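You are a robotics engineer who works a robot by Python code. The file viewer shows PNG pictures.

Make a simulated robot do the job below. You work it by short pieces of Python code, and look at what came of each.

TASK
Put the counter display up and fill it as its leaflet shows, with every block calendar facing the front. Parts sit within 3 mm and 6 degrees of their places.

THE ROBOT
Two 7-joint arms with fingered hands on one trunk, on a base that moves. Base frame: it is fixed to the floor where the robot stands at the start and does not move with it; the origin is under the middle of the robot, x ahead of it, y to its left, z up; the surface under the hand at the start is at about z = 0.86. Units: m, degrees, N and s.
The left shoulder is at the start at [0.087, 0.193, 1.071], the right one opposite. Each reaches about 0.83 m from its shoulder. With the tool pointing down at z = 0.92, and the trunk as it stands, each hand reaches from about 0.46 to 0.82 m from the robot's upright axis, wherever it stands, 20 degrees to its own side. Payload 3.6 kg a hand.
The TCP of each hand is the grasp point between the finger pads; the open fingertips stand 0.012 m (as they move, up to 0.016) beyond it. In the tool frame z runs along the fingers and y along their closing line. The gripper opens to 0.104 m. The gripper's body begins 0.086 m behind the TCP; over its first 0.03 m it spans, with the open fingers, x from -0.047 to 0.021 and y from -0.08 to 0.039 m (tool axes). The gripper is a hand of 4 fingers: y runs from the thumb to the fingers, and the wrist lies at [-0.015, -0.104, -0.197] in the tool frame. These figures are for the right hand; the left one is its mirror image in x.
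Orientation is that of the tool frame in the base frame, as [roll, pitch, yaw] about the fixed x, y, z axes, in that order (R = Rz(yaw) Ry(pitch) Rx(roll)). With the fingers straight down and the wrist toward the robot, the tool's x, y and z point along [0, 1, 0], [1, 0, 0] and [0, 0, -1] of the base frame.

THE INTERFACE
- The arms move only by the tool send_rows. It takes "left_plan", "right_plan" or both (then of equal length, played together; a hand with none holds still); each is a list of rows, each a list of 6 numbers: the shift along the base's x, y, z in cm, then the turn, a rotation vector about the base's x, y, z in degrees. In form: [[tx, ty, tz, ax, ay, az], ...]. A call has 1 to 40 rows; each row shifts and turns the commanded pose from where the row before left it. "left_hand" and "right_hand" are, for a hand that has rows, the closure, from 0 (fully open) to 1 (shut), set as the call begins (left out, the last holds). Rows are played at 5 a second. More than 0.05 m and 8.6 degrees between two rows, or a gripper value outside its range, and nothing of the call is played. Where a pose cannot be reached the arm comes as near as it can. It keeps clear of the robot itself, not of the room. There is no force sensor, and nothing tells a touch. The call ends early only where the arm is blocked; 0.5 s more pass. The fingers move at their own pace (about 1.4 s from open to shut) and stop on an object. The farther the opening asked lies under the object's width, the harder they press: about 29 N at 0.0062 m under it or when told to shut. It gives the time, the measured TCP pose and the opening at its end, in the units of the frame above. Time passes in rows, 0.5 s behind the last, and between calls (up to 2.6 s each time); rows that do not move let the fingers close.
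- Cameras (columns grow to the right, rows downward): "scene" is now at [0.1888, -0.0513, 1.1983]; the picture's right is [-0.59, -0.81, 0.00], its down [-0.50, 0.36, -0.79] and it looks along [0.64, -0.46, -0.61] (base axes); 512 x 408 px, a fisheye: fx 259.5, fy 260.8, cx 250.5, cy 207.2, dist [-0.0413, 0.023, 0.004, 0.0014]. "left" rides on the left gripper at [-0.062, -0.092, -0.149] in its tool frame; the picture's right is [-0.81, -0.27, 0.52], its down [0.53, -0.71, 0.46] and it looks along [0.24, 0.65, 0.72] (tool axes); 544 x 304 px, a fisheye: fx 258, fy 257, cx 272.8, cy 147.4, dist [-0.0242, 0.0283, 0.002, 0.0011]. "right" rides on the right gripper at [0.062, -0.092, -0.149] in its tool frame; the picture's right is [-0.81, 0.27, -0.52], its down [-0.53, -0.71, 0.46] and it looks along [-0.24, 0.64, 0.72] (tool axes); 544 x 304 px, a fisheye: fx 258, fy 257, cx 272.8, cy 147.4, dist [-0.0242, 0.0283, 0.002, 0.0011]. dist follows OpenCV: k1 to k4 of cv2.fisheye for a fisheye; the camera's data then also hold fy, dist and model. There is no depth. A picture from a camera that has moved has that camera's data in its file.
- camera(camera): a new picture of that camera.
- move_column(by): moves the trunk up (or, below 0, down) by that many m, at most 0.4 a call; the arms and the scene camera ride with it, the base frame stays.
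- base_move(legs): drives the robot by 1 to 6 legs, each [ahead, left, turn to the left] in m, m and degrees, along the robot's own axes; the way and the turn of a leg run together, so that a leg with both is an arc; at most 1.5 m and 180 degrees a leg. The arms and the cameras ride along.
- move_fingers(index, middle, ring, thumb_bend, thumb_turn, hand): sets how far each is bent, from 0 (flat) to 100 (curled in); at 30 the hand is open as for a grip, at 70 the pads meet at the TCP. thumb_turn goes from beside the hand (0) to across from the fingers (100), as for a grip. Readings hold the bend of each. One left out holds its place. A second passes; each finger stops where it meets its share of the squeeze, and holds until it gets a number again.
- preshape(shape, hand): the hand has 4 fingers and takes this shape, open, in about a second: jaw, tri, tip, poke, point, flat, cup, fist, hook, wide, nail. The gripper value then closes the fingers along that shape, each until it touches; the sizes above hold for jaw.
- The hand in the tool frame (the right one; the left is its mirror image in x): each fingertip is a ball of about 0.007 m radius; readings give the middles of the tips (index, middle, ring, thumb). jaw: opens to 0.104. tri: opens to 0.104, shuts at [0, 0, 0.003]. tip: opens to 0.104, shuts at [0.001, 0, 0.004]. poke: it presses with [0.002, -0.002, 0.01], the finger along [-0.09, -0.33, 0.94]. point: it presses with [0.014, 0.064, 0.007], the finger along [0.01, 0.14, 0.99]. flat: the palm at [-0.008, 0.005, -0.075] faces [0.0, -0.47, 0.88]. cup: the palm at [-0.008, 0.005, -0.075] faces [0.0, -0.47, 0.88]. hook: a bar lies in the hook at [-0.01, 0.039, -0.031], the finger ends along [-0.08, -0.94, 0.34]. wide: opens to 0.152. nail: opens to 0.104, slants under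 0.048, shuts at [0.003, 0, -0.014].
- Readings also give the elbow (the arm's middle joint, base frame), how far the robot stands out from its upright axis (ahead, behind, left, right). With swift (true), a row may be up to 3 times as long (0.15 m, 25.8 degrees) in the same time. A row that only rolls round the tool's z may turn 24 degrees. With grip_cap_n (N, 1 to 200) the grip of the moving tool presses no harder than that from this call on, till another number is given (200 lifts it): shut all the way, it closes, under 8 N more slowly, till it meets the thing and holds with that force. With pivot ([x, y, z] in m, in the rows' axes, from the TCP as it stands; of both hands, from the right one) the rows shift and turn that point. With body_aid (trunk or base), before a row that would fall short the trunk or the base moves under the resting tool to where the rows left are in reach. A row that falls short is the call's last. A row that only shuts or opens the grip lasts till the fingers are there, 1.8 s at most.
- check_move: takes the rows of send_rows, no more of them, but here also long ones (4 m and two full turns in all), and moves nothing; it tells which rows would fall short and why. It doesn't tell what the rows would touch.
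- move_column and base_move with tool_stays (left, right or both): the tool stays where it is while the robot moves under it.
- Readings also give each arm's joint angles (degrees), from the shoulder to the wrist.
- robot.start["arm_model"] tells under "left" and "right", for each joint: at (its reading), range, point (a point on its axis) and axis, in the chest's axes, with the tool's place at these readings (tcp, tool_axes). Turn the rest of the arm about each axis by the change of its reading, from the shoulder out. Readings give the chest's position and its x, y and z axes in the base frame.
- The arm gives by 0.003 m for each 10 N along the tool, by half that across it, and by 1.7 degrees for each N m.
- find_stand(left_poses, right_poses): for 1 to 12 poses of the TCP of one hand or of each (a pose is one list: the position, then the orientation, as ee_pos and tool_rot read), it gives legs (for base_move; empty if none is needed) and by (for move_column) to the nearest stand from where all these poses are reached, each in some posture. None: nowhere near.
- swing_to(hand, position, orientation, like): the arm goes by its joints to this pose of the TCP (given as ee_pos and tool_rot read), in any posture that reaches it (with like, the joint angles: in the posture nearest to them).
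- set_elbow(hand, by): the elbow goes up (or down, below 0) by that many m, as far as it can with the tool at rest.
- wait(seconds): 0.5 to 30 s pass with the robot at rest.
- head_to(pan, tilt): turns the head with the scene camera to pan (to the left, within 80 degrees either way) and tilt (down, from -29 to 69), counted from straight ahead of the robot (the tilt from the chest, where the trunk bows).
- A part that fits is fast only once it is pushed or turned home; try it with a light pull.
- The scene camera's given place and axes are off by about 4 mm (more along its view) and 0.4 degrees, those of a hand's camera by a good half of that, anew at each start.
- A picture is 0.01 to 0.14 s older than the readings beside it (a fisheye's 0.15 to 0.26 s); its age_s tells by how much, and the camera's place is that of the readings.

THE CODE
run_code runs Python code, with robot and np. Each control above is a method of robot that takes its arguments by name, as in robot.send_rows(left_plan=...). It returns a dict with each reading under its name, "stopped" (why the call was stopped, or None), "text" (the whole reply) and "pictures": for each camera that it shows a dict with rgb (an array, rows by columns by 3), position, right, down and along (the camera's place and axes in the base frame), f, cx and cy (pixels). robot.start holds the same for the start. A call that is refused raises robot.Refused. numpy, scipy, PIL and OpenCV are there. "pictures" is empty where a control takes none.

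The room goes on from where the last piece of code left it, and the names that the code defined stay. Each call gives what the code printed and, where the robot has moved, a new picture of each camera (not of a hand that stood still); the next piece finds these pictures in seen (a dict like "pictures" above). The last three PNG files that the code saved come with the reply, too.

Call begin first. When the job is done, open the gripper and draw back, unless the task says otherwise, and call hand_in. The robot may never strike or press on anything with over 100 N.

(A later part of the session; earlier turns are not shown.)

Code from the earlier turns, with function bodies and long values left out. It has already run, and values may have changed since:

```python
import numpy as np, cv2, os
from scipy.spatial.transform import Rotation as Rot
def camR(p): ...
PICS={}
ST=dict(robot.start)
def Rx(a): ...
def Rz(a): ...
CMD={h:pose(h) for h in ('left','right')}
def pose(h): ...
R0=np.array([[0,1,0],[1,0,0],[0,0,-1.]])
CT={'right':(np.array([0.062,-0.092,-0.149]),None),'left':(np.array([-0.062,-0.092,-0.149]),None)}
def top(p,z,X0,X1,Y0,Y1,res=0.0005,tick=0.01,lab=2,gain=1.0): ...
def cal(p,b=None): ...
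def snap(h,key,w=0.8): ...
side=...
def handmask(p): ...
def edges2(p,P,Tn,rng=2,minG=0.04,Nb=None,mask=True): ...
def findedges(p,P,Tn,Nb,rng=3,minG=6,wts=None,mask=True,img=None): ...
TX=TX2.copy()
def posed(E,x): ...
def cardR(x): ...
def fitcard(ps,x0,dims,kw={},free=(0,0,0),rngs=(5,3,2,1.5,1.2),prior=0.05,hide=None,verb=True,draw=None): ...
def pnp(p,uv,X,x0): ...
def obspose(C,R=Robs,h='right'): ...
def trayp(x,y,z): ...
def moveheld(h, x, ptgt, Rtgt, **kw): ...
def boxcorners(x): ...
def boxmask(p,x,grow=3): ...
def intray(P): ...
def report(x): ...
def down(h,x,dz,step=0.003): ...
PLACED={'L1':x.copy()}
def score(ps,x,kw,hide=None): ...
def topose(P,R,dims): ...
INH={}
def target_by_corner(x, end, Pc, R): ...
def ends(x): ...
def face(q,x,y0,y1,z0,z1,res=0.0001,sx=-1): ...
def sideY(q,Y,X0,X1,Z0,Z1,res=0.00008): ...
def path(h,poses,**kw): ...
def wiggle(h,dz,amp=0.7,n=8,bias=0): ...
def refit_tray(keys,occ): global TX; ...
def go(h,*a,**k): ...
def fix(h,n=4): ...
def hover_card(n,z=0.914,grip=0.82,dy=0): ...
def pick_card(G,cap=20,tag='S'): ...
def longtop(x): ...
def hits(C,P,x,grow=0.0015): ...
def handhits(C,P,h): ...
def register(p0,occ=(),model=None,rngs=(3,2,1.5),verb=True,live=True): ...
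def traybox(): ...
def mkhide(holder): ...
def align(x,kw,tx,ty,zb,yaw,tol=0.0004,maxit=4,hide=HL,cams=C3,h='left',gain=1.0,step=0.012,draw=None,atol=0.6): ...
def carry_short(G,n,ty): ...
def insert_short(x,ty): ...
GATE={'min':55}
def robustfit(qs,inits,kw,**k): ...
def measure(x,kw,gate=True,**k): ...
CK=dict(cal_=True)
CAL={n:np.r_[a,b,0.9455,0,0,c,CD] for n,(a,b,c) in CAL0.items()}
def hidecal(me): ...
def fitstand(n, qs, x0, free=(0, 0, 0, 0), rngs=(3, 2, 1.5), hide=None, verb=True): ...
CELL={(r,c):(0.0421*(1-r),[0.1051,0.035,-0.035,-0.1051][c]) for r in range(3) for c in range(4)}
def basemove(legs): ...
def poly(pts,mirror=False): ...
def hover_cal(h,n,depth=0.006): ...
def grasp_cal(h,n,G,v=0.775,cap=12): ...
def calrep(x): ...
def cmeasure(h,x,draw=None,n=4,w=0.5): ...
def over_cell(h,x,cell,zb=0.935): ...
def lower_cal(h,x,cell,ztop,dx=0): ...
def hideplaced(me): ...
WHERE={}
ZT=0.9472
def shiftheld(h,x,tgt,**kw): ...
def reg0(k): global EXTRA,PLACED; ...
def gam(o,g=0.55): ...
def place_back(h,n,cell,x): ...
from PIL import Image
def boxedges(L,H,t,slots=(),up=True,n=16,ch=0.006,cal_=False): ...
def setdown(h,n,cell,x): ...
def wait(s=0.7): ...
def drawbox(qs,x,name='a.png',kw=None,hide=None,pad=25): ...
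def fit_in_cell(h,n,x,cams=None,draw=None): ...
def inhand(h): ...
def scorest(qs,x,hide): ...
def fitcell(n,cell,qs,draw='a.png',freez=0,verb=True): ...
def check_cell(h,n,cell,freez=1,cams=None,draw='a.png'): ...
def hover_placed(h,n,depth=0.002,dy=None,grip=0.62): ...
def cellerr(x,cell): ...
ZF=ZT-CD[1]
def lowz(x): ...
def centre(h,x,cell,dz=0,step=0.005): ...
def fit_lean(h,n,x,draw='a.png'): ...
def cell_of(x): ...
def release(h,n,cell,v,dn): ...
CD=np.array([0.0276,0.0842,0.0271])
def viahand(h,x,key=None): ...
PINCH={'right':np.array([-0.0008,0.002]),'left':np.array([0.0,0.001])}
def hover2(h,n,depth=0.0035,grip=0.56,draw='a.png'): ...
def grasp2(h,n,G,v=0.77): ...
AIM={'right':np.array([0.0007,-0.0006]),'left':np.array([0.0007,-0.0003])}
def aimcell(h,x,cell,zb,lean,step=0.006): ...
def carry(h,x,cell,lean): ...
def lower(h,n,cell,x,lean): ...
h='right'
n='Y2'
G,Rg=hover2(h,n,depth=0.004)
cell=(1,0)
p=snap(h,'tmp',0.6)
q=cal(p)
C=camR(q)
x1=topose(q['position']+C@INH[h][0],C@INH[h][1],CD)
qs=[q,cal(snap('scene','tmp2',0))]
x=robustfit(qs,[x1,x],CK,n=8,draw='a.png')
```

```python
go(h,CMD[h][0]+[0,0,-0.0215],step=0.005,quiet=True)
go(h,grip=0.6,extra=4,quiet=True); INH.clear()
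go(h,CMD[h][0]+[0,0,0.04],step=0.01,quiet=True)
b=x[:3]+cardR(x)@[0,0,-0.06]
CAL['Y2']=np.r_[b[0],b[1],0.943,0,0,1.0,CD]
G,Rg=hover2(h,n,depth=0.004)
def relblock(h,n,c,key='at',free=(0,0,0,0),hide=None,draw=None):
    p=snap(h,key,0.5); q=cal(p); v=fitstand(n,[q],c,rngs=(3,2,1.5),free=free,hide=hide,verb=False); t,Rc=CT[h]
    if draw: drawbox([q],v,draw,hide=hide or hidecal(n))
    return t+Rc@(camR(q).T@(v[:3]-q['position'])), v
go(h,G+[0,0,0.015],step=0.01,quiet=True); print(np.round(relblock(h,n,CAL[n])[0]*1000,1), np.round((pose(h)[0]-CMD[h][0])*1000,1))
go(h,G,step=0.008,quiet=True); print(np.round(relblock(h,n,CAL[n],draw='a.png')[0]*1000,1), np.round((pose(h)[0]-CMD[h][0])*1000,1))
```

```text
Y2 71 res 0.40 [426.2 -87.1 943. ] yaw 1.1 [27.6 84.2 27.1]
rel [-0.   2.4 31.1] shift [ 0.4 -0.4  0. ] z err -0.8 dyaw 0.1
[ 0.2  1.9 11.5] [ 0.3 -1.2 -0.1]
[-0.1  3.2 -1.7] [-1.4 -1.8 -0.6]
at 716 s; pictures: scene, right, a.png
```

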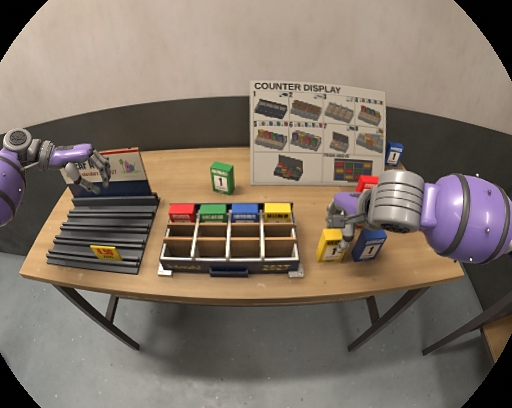

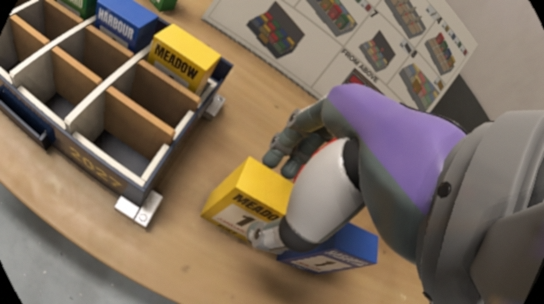

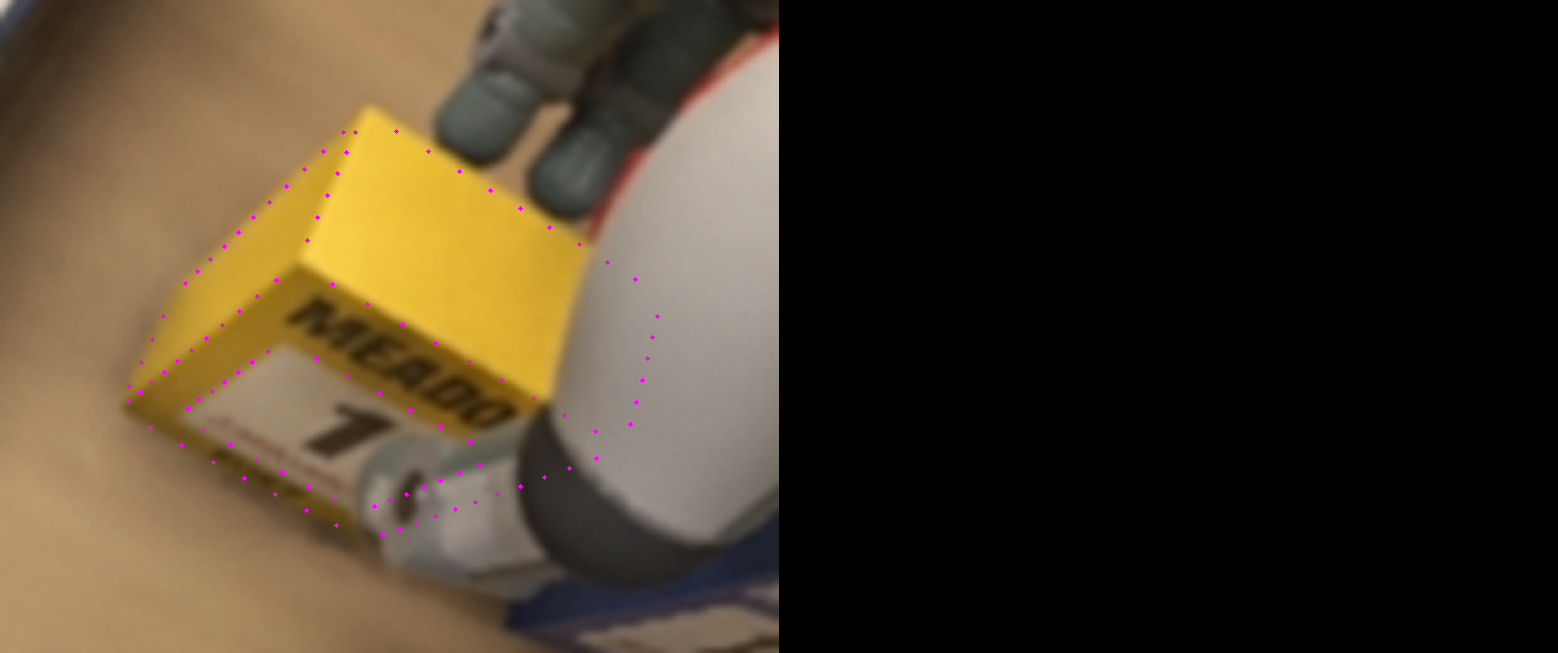

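```python
def trylift(h,n,v=0.77):
    go(h,grip=v,cap=200,extra=4,quiet=True); G=CMD[h][0].copy()
    go(h,G+[0,0,0.012],step=0.004,quiet=True,extra=2)
    p=snap(h,n+'up',0.8); q=cal(p); x0=CAL[n].copy(); x0[:3]+=[0,0,0.012]
    x=robustfit([q],[x0],CK,n=6,draw='a.png',sp=(1e-3,1e-3,1e-3,1.5,1,1)); 
    C=camR(q); INH[h]=(C.T@(x[:3]-q['position']),C.T@cardR(x)); print('tilt',np.round(x[3:6]-x0[3:6],1),'inhand',inhand(h),ST[h+'_gripper_width'])
    return x,x0
x,x0=trylift(h,n)
```

```text
61/0.19 sd [0.45 0.18 0.76] [0.1  0.16 0.19]
score 46 tilt [0.3 0.6 0.8] inhand (array([ 0.8,  0. , -4.1]), array([0.53, 0.56, 0.82])) 0.0257
at 721 s; pictures: scene, right, a.png
```

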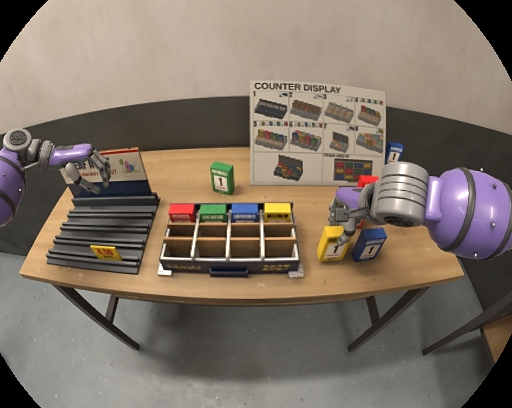

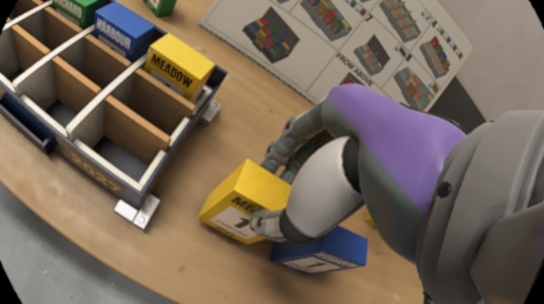

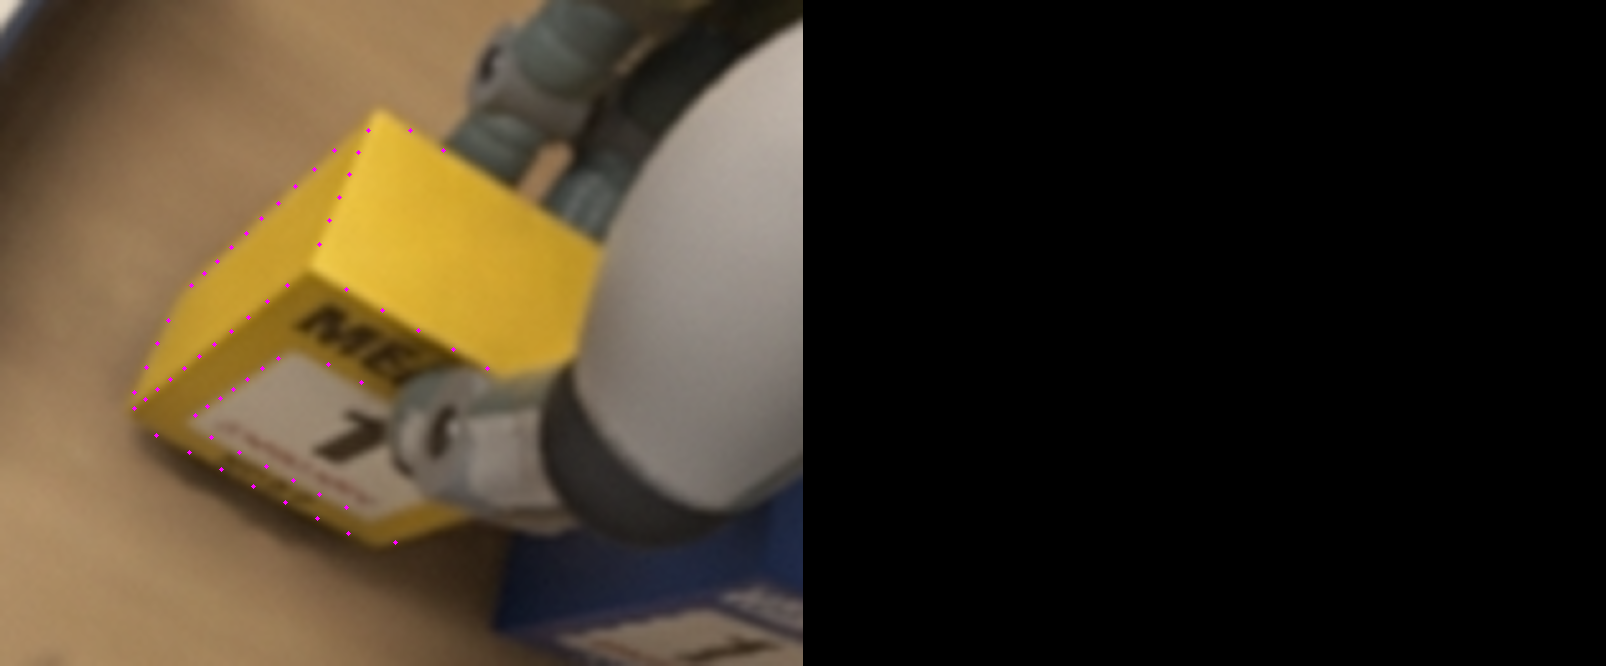

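```python
def liftoff(h,n,x0):
    go(h,CMD[h][0]+[0,0,0.103],step=0.02,quiet=True); del CAL[n]
    x=x0.copy(); x[2]+=0.103; return x
def aimcell(h,x,cell,zb,lean,step=0.006,rx=0):
    tx,ty=CELL[cell]+AIM[h]*[lean/2.5,1]; R=Rz(TX[2])@Rot.from_rotvec(np.radians([rx,-lean,0])).as_matrix()
    return moveheld(h,x,trayp(tx,ty,zb)+R@[0,0,x[7]],R,step=step,astep=(2 if step<0.02 else 6),quiet=True)
def carry(h,x,cell,lean):
    GATE['min']=50
    x=aimcell(h,x,cell,0.972,lean,step=0.022)
    x=cmeasure(h,x,n=6); assert abs(x[3])<2.5,'hangs askew'
    x=aimcell(h,x,cell,0.935,lean,step=0.010); x=cmeasure(h,x,draw='a.png'); print('  ',cellerr(x,cell), inhand(h))
    for i in range(2):
        x=aimcell(h,x,cell,0.927,lean,rx=(x[3] if abs(x[3])<0.5 or i else 0)); x=cmeasure(h,x,draw='a.png'); print('  ',cellerr(x,cell), inhand(h),ST[h+'_gripper_width'])
        if abs(x[4]+lean)<0.6 and abs(x[5]-TX[2])<1.5: break
    print('TCP-top',np.round((pose(h)[0]-x[:3])*1000,1))
    return x
x=liftoff(h,n,x0)
x=carry(h,x,cell,2.5)
```

```text
[r 133 0.12 1.3] [l 177 0.18 2.1] [s 240 0.32 0.3] 63/0.35 60/0.58 59/0.36 sd [0.14 0.08 0.2 ] [0.09 0.12 0.18]
score 102 bottom [ -3.4  77.4 970. ] [ -4.1 132.6 970.8] top [  -4.9   76.2 1054.2] [  -5.5  131.4 1055. ] ang [ 0.81 -0.98  0.69] dims [27.6 84.2 27.1]
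[r 131 0.11 1.7] [l 134 0.19 2.0] [s 229 0.36 0.5] 67/0.31 63/0.58 61/0.34 sd [0.13 0.07 0.18] [0.09 0.11 0.16]
score 111 bottom [ -1.3  77.9 934.4] [ -1.  133.1 934.7] top [  -3.8   77.5 1018.6] [  -3.5  132.7 1018.9] ang [ 0.29 -1.68 -0.31] dims [27.6 84.2 27.1]
   [ -1.1   0.4 934.6] (array([ 0.2,  0.8, -0.1]), array([0.87, 2.24, 0.47]))
[r 127 0.11 1.5] [l 129 0.19 2.0] [s 227 0.34 0.7] 65/0.32 57/0.35 62/0.29 sd [0.12 0.08 0.14] [0.09 0.11 0.15]
score 116 bottom [  1.1  76.2 927.8] [  0.9 131.4 927.9] top [  -2.3   76.1 1012. ] [  -2.5  131.3 1012. ] ang [ 0.03 -2.34  0.14] dims [27.6 84.2 27.1]
   [  1.   -1.3 927.9] (array([ 0.3,  0.7, -0.4]), array([0.96, 2.3 , 0.41])) 0.0239
TCP-top [ 1.7 -1.1 -0.9]
at 730 s; pictures: scene, right, a.png
```

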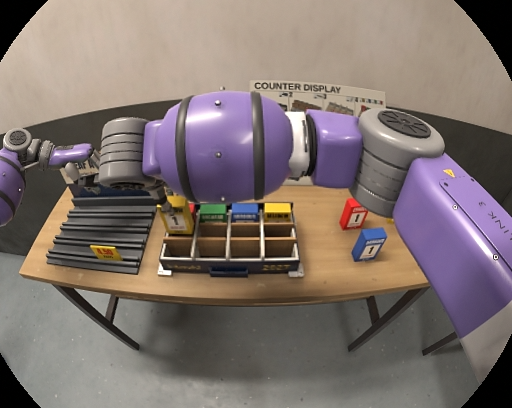

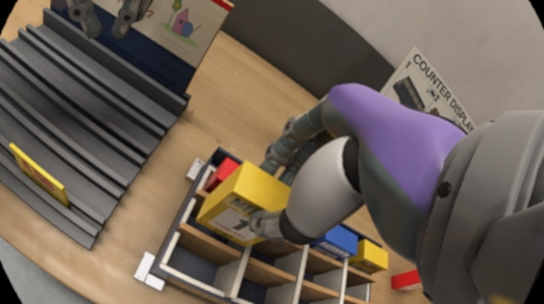

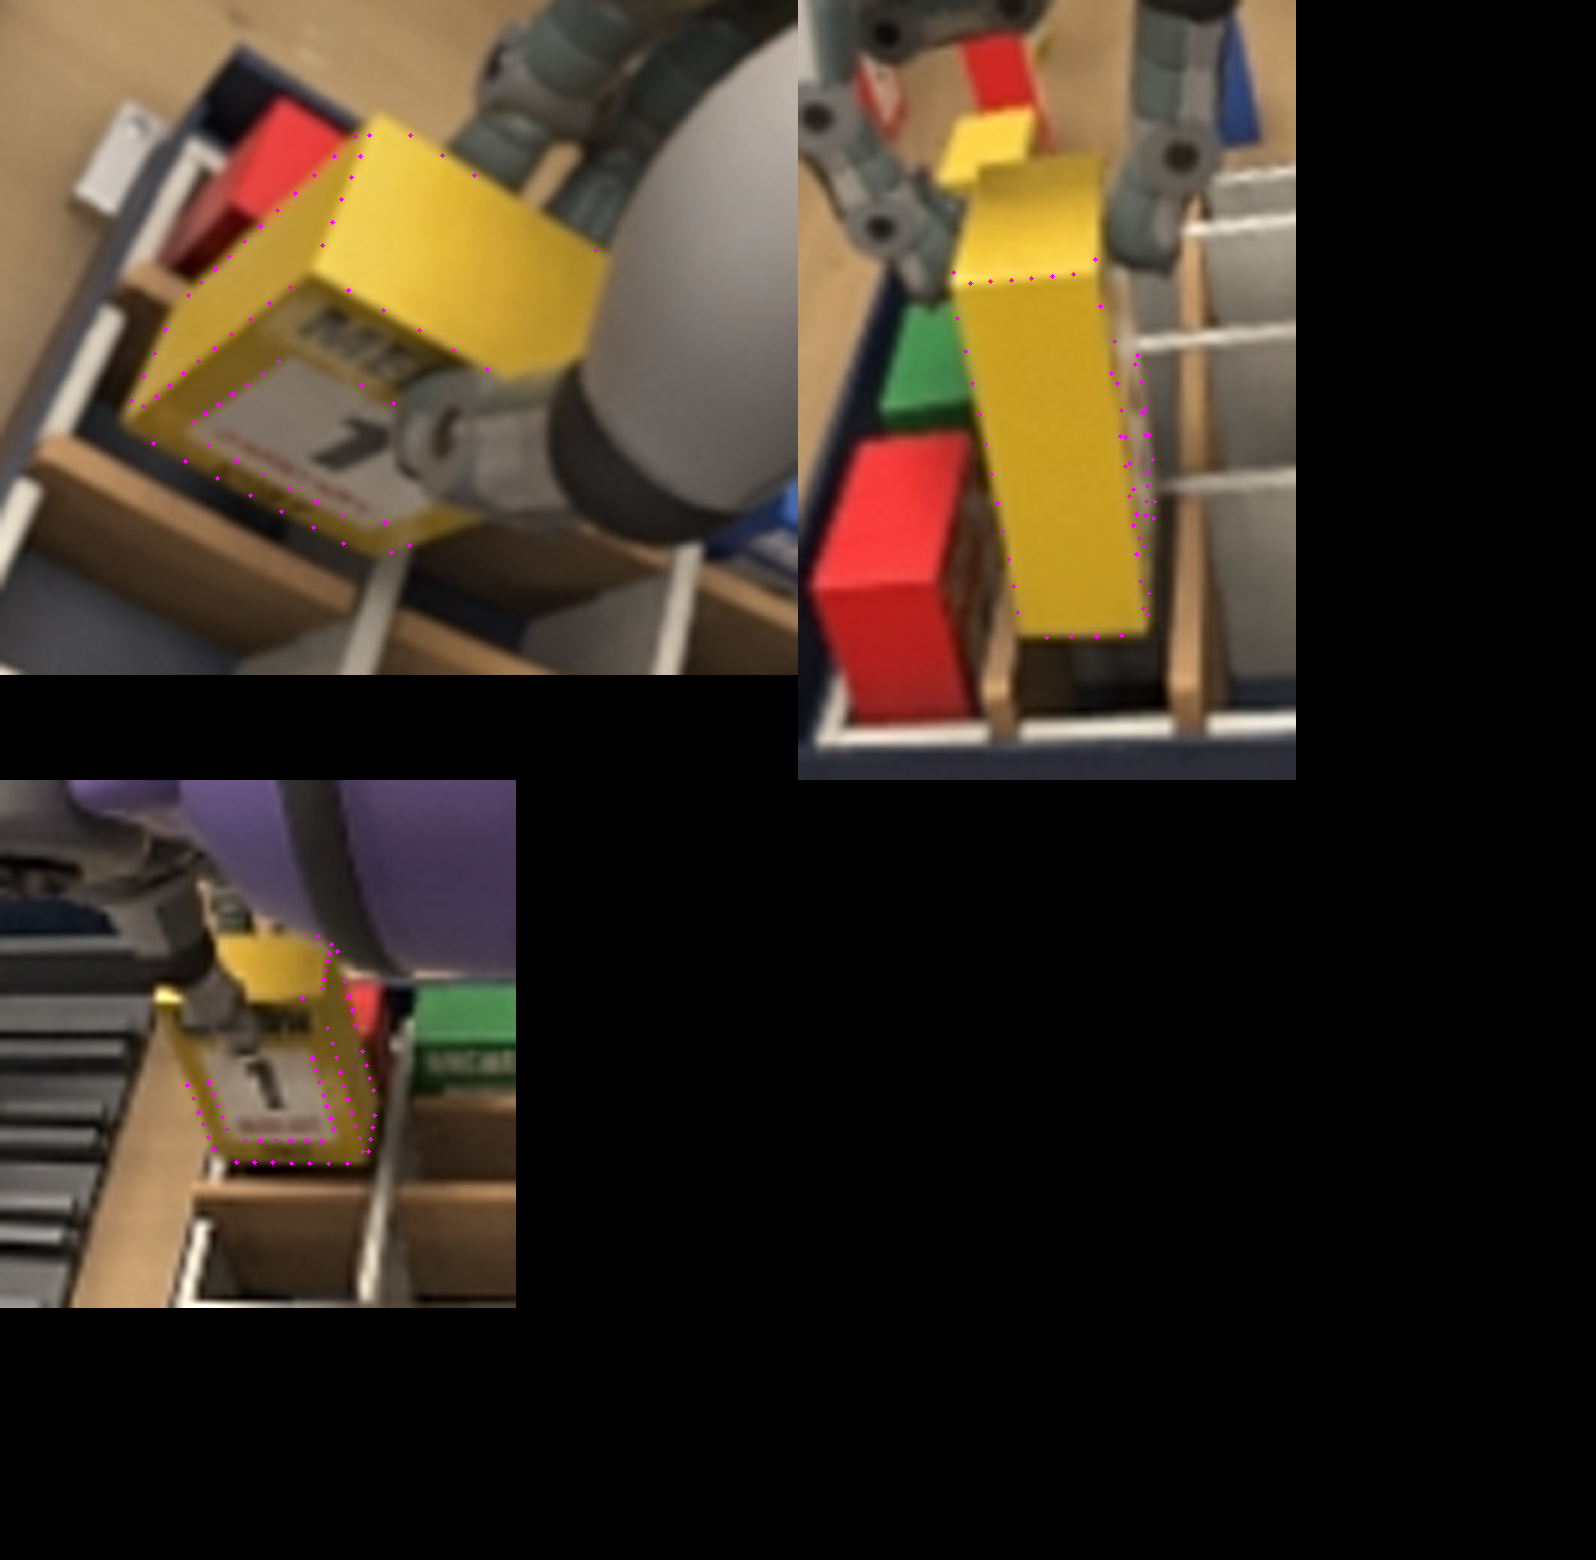

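```python
def lower1(h,n,cell,x,lean,lo=0.005):
    aim=AIM[h]*[lean/2.5,1]
    e=cellerr(x,cell)[:2]/1000-aim; assert np.abs(e).max()<0.0025,e
    x=shiftheld(h,x,x[:3]-Rz(TX[2])@np.r_[e,0]+[0,0,-0.003],step=0.003)
    x=shiftheld(h,x,x[:3]+[0,0,ZF+0.016-lowz(x)],step=0.012)
    x=shiftheld(h,x,x[:3]+[0,0,ZF+lo-lowz(x)],step=0.004)
    v,v6=fit_lean(h,n,x); vh=viahand(h,x); return v,vh
def lower2(h,n,cell,v,vh,lean):
    aim=AIM[h]*[lean/2.5,1]
    assert np.abs(v[:3]-vh[:3]).max()<0.0025
    e=(cellerr(v,cell)[:2]+cellerr(vh,cell)[:2])/2000-aim; e=np.clip(e,-0.0015,0.0015); lo=(lowz(v)+lowz(vh))/2-ZF
    d=np.r_[-(Rz(TX[2])@np.r_[e,0])[:2]*0.8,-(lo-0.0012)]
    go(h,CMD[h][0]+d,step=0.002,quiet=True); x=vh.copy(); x[:3]+=d
    v,v6=fit_lean(h,n,x); vh=viahand(h,x); lo=(lowz(v)+lowz(vh))/2-ZF
    return vh,lo
def sideview(x,name='b.png',cam='left',dy=0.009):
    q=register(PICS['k_'+cam],[x],verb=False)
    Image.fromarray(gam(side(q,x[1]+dy,x[0]-0.04,x[0]+0.07,0.915,0.99,res=0.0001),0.7)).save(name)
v,vh=lower1(h,n,cell,x,2.5); sideview(vh)
```

```text
fixed-tilt foot [  0.5   0.2 868.4] low 4.9 | free [ -0.    0.3 868.2] [ 0.1 -1.9] vs [ 0.  -2.3] yaw 0.9 w 0.0239 sc 35
  via hand: foot [  0.3   0.1 868.5] low 4.9 [ 0.1 -2.3] yaw 0.1 | TCP z err 1.7
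at 733 s; pictures: scene, right, a.png, b.png
```

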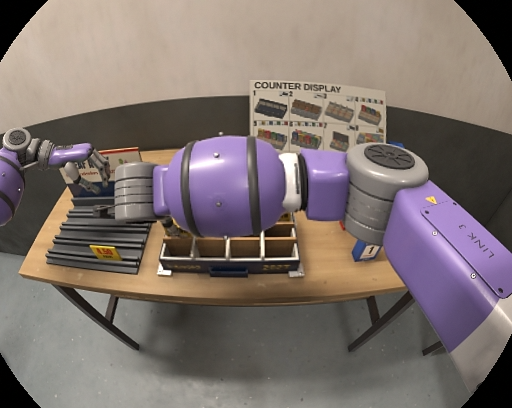

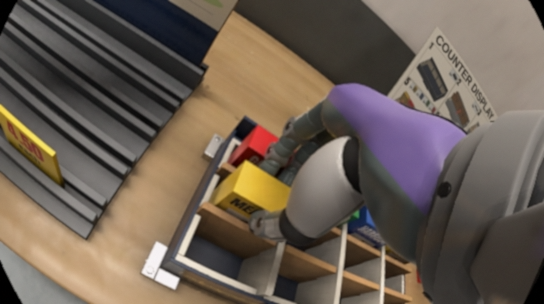

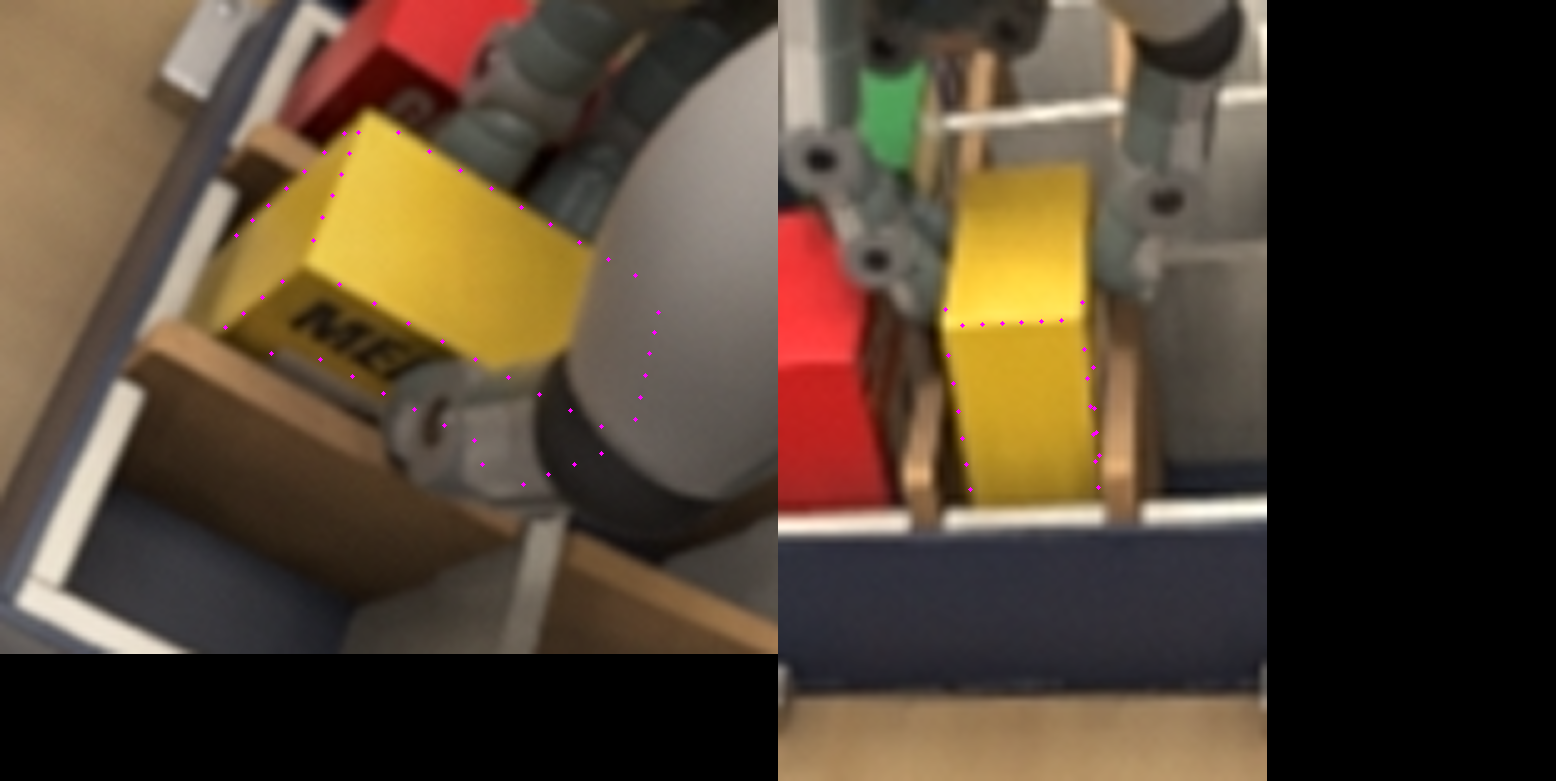

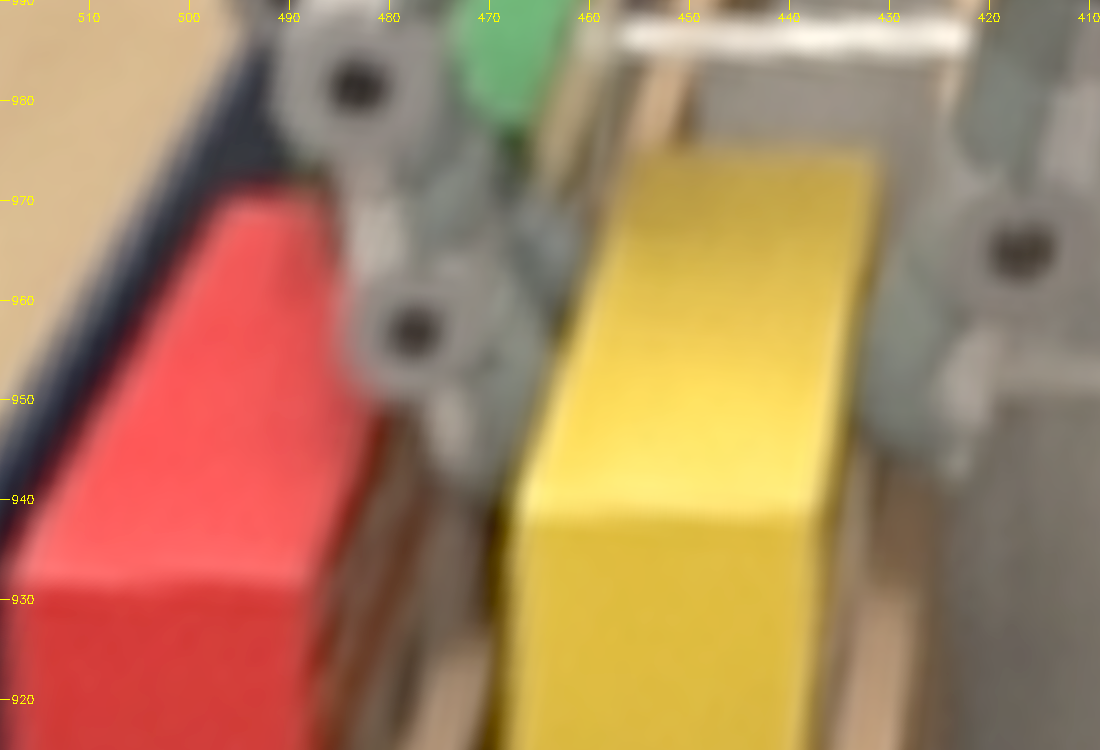

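```python
x,lo=lower2(h,n,cell,v,vh,2.5)
assert -0.001<lo<0.003 and np.abs(cellerr(x,cell)[:2]).max()<1.8
v=release(h,n,cell,x,lo+0.0004)
qs=[register(PICS['k_'+c],verb=False) for c in ('right','left')]
_=fitcell('R1',(0,0),qs,draw=None,freez=1)
```

```text
fixed-tilt foot [ -0.   -0.5 864.9] low 1.3 | free [  0.1  -1.1 865.2] [-0.4 -2.5] vs [ 0.1 -2.3] yaw 0.5 w 0.024 sc 36
  via hand: foot [  0.4  -0.5 865.4] low 1.8 [ 0.  -2.6] yaw 0.1 | TCP z err 0.6
Y2 in (1, 0) off mm [-1.3 -3.1  0.3] yaw -3.7 score 62
R1 in (0, 0) off mm [1.8 0.8 0.2] yaw -0.6 score 61
at 740 s; pictures: scene, right, a.png
```

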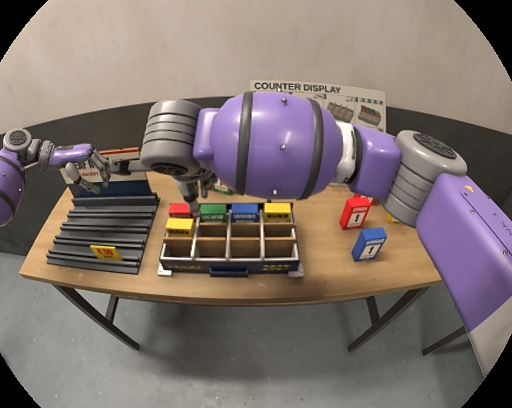

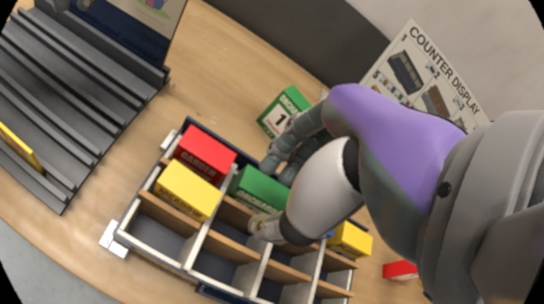

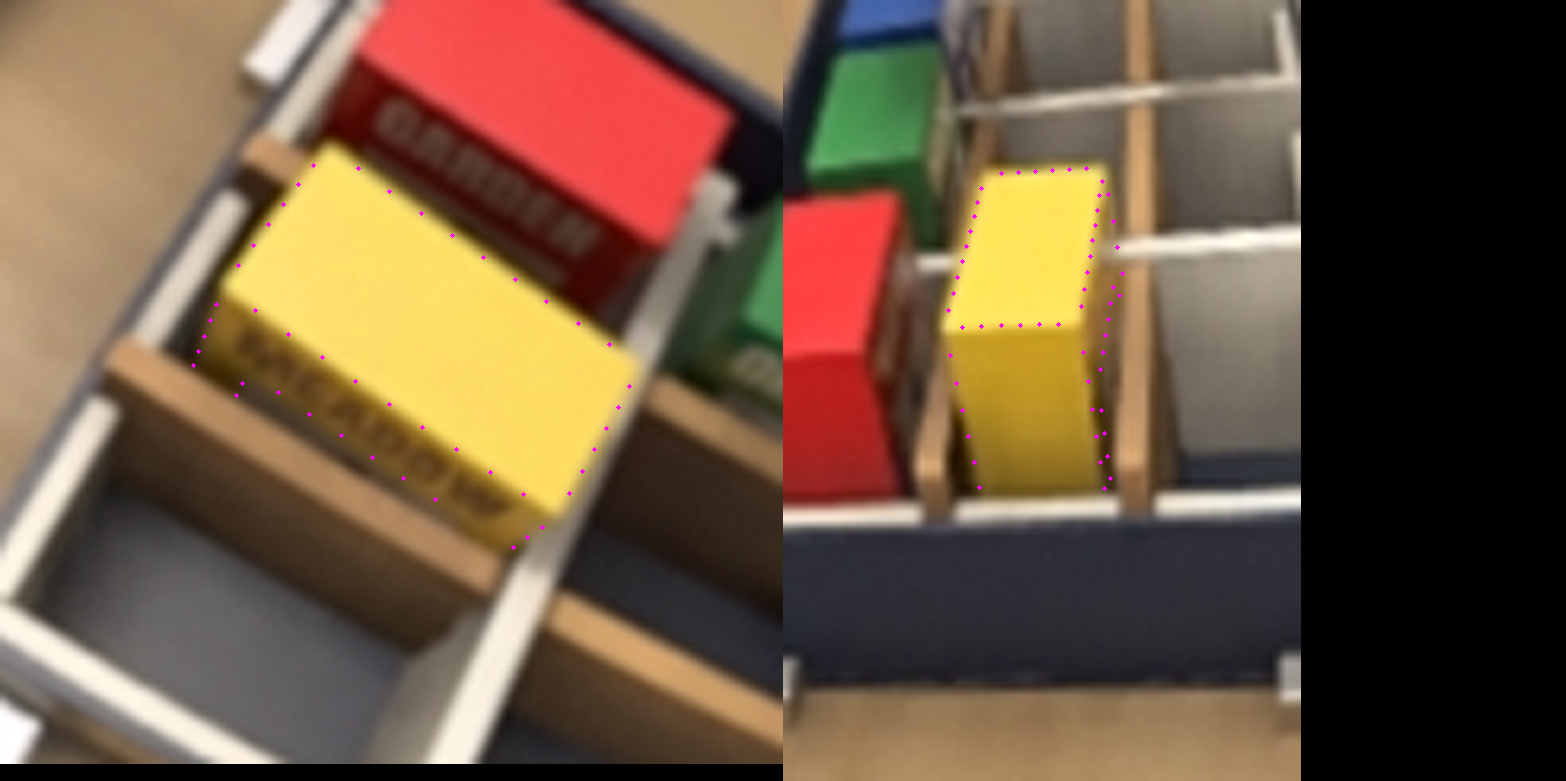

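```python
for k in ['R1','G2','B1','Y3']: _=fitcell(k,WHERE[k],qs,draw=None,freez=1); _=fitcell(k,WHERE[k],qs[1:],draw=None,freez=0)
_=fitcell('Y2',(1,0),qs[:1],draw=None); _=fitcell('Y2',(1,0),qs[1:],draw=None)
q=qs[0]; print(q['position'])
Image.fromarray(gam(top(q,ZT,0.42,0.53,0.14,0.29,res=0.00015),0.7)).save('a.png')
Image.fromarray(gam(top(q,0.9222,0.42,0.53,0.14,0.29,res=0.00015),0.7)).save('b.png')
print(ST['right_bend'],ST['right_fingertips'])
```

```text
R1 in (0, 0) off mm [1.8 0.8 0.2] yaw -0.6 score 61
R1 in (0, 0) off mm [1.9 0.6 0. ] yaw -0.6 score 33
G2 in (0, 1) off mm [-1.6  0.2  0.5] yaw 1.0 score 40
G2 in (0, 1) off mm [-1.7 -0.5  0. ] yaw 2.1 score 21
B1 in (0, 2) off mm [1.3 2.6 0.7] yaw 4.6 score 15
B1 in (0, 2) off mm [1.6 1.  0. ] yaw 4.5 score 15
Y3 in (0, 3) off mm [ 1.4 -0.3 -0.4] yaw -1.2 score 30
Y3 in (0, 3) off mm [-5.9  1.2  0. ] yaw 1.0 score 1
Y2 in (1, 0) off mm [-1.1 -3.2  0. ] yaw -3.6 score 30
Y2 in (1, 0) off mm [-1.2 -3.1  0. ] yaw -3.8 score 33
[0.3552 0.2496 1.1579]
[57.0, 57.0, 95.0, 58.0, 100.0] [[0.0095, 0.0229, 0.0035], [-0.0096, 0.0243, 0.0042], [-0.0251, -0.0068, -0.0542], [0.0005, -0.0243, 0.0035]]
at 740 s; pictures: a.png, b.png
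```

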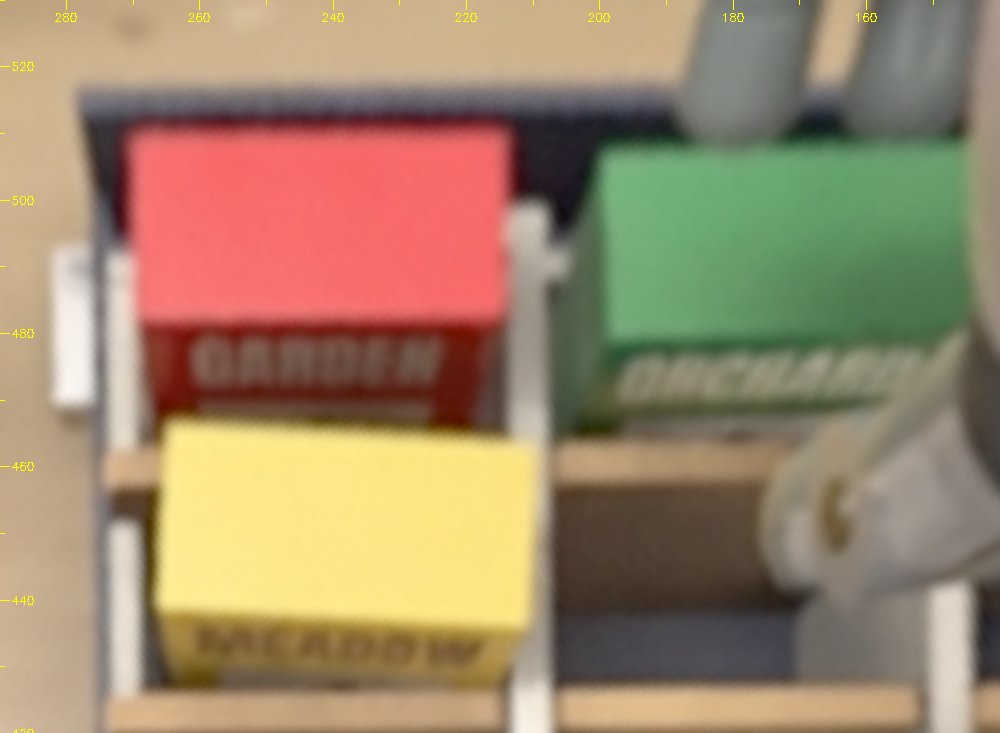

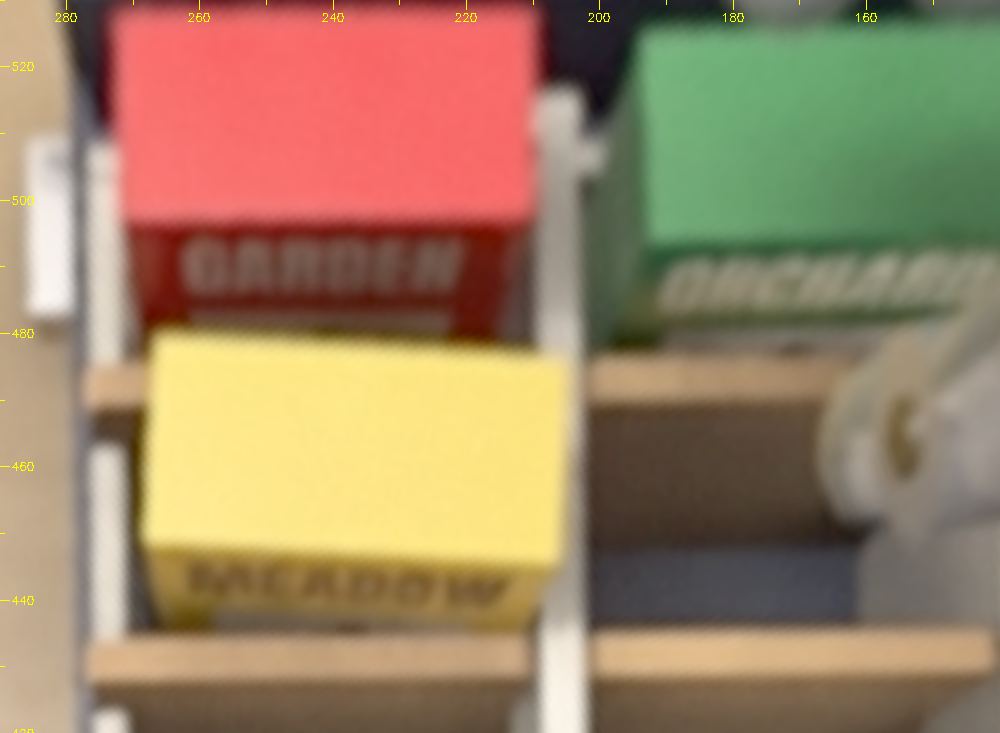

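```python
PLACED['R1']=fitcell('R1',(0,0),qs,draw=None,freez=1)
def hover_tight(h,n,fwd=0.0023,grip=0.70,z=0.016):
    c=PLACED[n]; Rg=Rz(c[5])@R0; G=np.array([c[0],c[1],ZT])-Rz(c[5])@[fwd,0,0]
    go(h,G+[0,0,0.05],Rg,grip=grip,cap=200,quiet=True); go(h,G+[0,0,0.03],quiet=True); go(h,G+[0,0,z],step=0.007,quiet=True)
    return G,Rg
def relplaced(h,n,side_=True):
    o='left' if h=='right' else 'right'; wait(0.5)
    qs=[register(snap(c,'k_'+c,0),[],verb=False) for c in (h,o)]
    q=qs[0]; t,Rc=CT[h]; c=PLACED[n]; pt=t+Rc@(camR(q).T@(c[:3]-q['position']))
    print('block in tool',np.round(pt*1000,1),'TCP-top',np.round((pose(h)[0]-c[:3])*1000,1),ST[h+'_gripper_width'],ST[h+'_fingertips'])
    if side_: sideview(c,cam=o,dy=0.009 if h=='right' else -0.009)
    return pt
G,Rg=hover_tight(h,n)
pt=relplaced(h,n)
```

```text
R1 in (0, 0) off mm [1.8 0.8 0.2] yaw -0.6 score 61
block in tool [ 0.9  5.7 17.2] TCP-top [-4.1 -2.2 16.1] 0.0295 [[0.0085, 0.0221, 0.0042], [-0.0091, 0.023, 0.0043], [-0.0251, -0.0068, -0.0542], [-0.0003, -0.0227, 0.0033]]
at 742 s; pictures: scene, right, b.png
```

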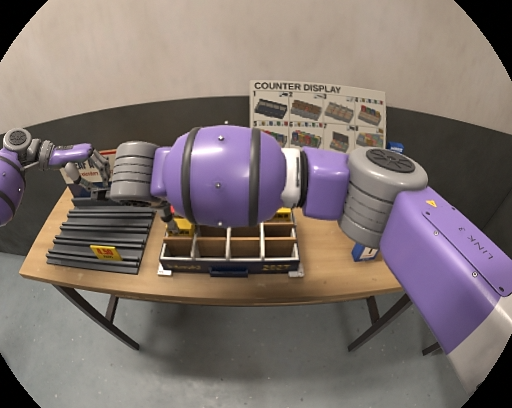

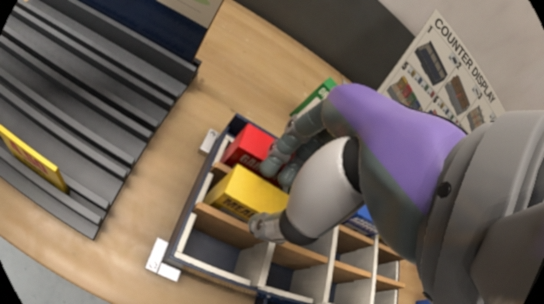

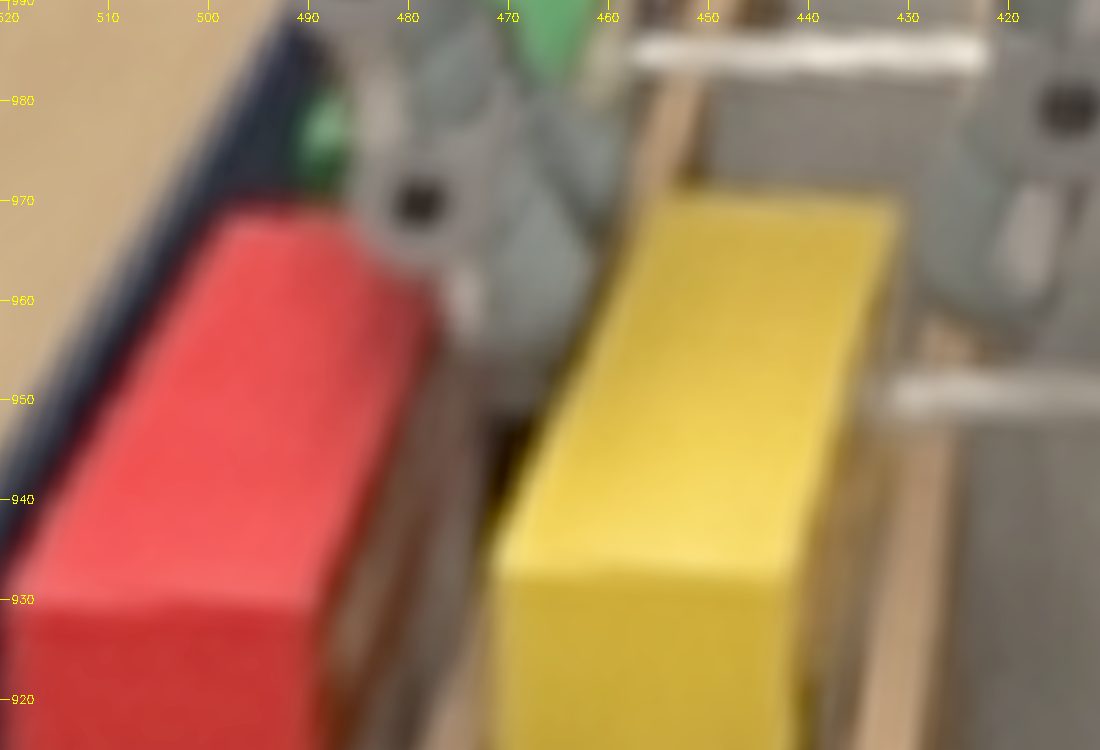

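```python
u=Rg@[0,1,0]; w_=Rg@[1,0,0]
go(h,CMD[h][0]+u*0.0028+w_*0.0006,step=0.003,quiet=True)
go(h,CMD[h][0]+[0,0,-0.0085],step=0.003,quiet=True)
pt=relplaced(h,n)
```

```text
block in tool [ 0.7  2.7 10. ] TCP-top [-1.3 -2.6  9.8] 0.0295 [[0.0085, 0.0221, 0.0042], [-0.0091, 0.023, 0.0043], [-0.0251, -0.0068, -0.0542], [-0.0003, -0.0227, 0.0033]]
at 744 s; pictures: scene, right, b.png
```

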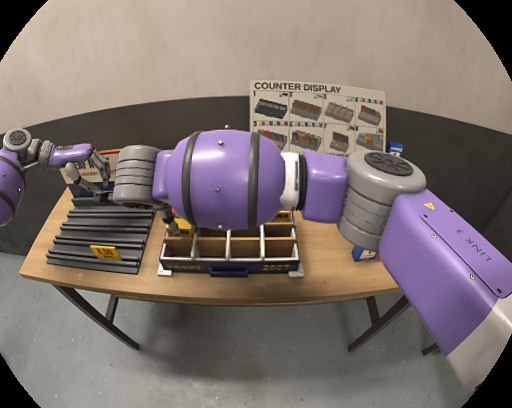

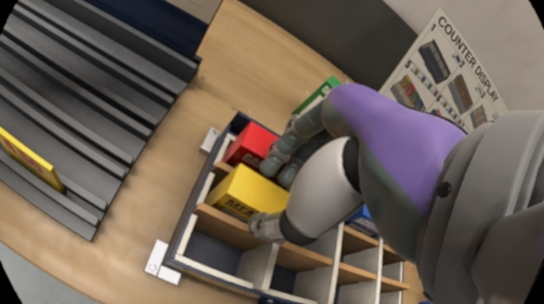

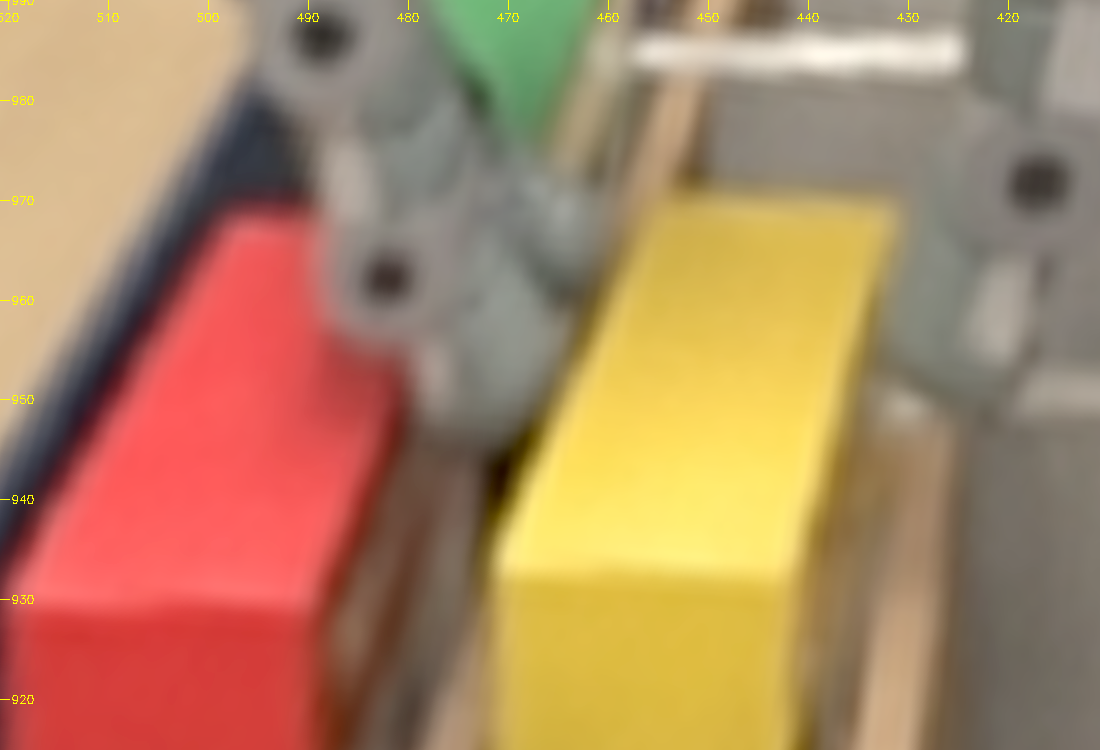

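```python
P0=CMD[h][0].copy()
go(h,P0-u*0.0004+[0,0,-0.004],step=0.002,quiet=True)
go(h,P0-u*0.0036+[0,0,-0.005],step=0.0015,quiet=True)
pt=relplaced(h,n)
```

```text
block in tool [0.6 6.7 5. ] TCP-top [-5.  -1.7  4.2] 0.029 [[0.0074, 0.023, 0.0044], [-0.0088, 0.0232, 0.0046], [-0.0251, -0.0068, -0.0542], [-0.0003, -0.0227, 0.0033]]
at 747 s; pictures: scene, right, b.png
```

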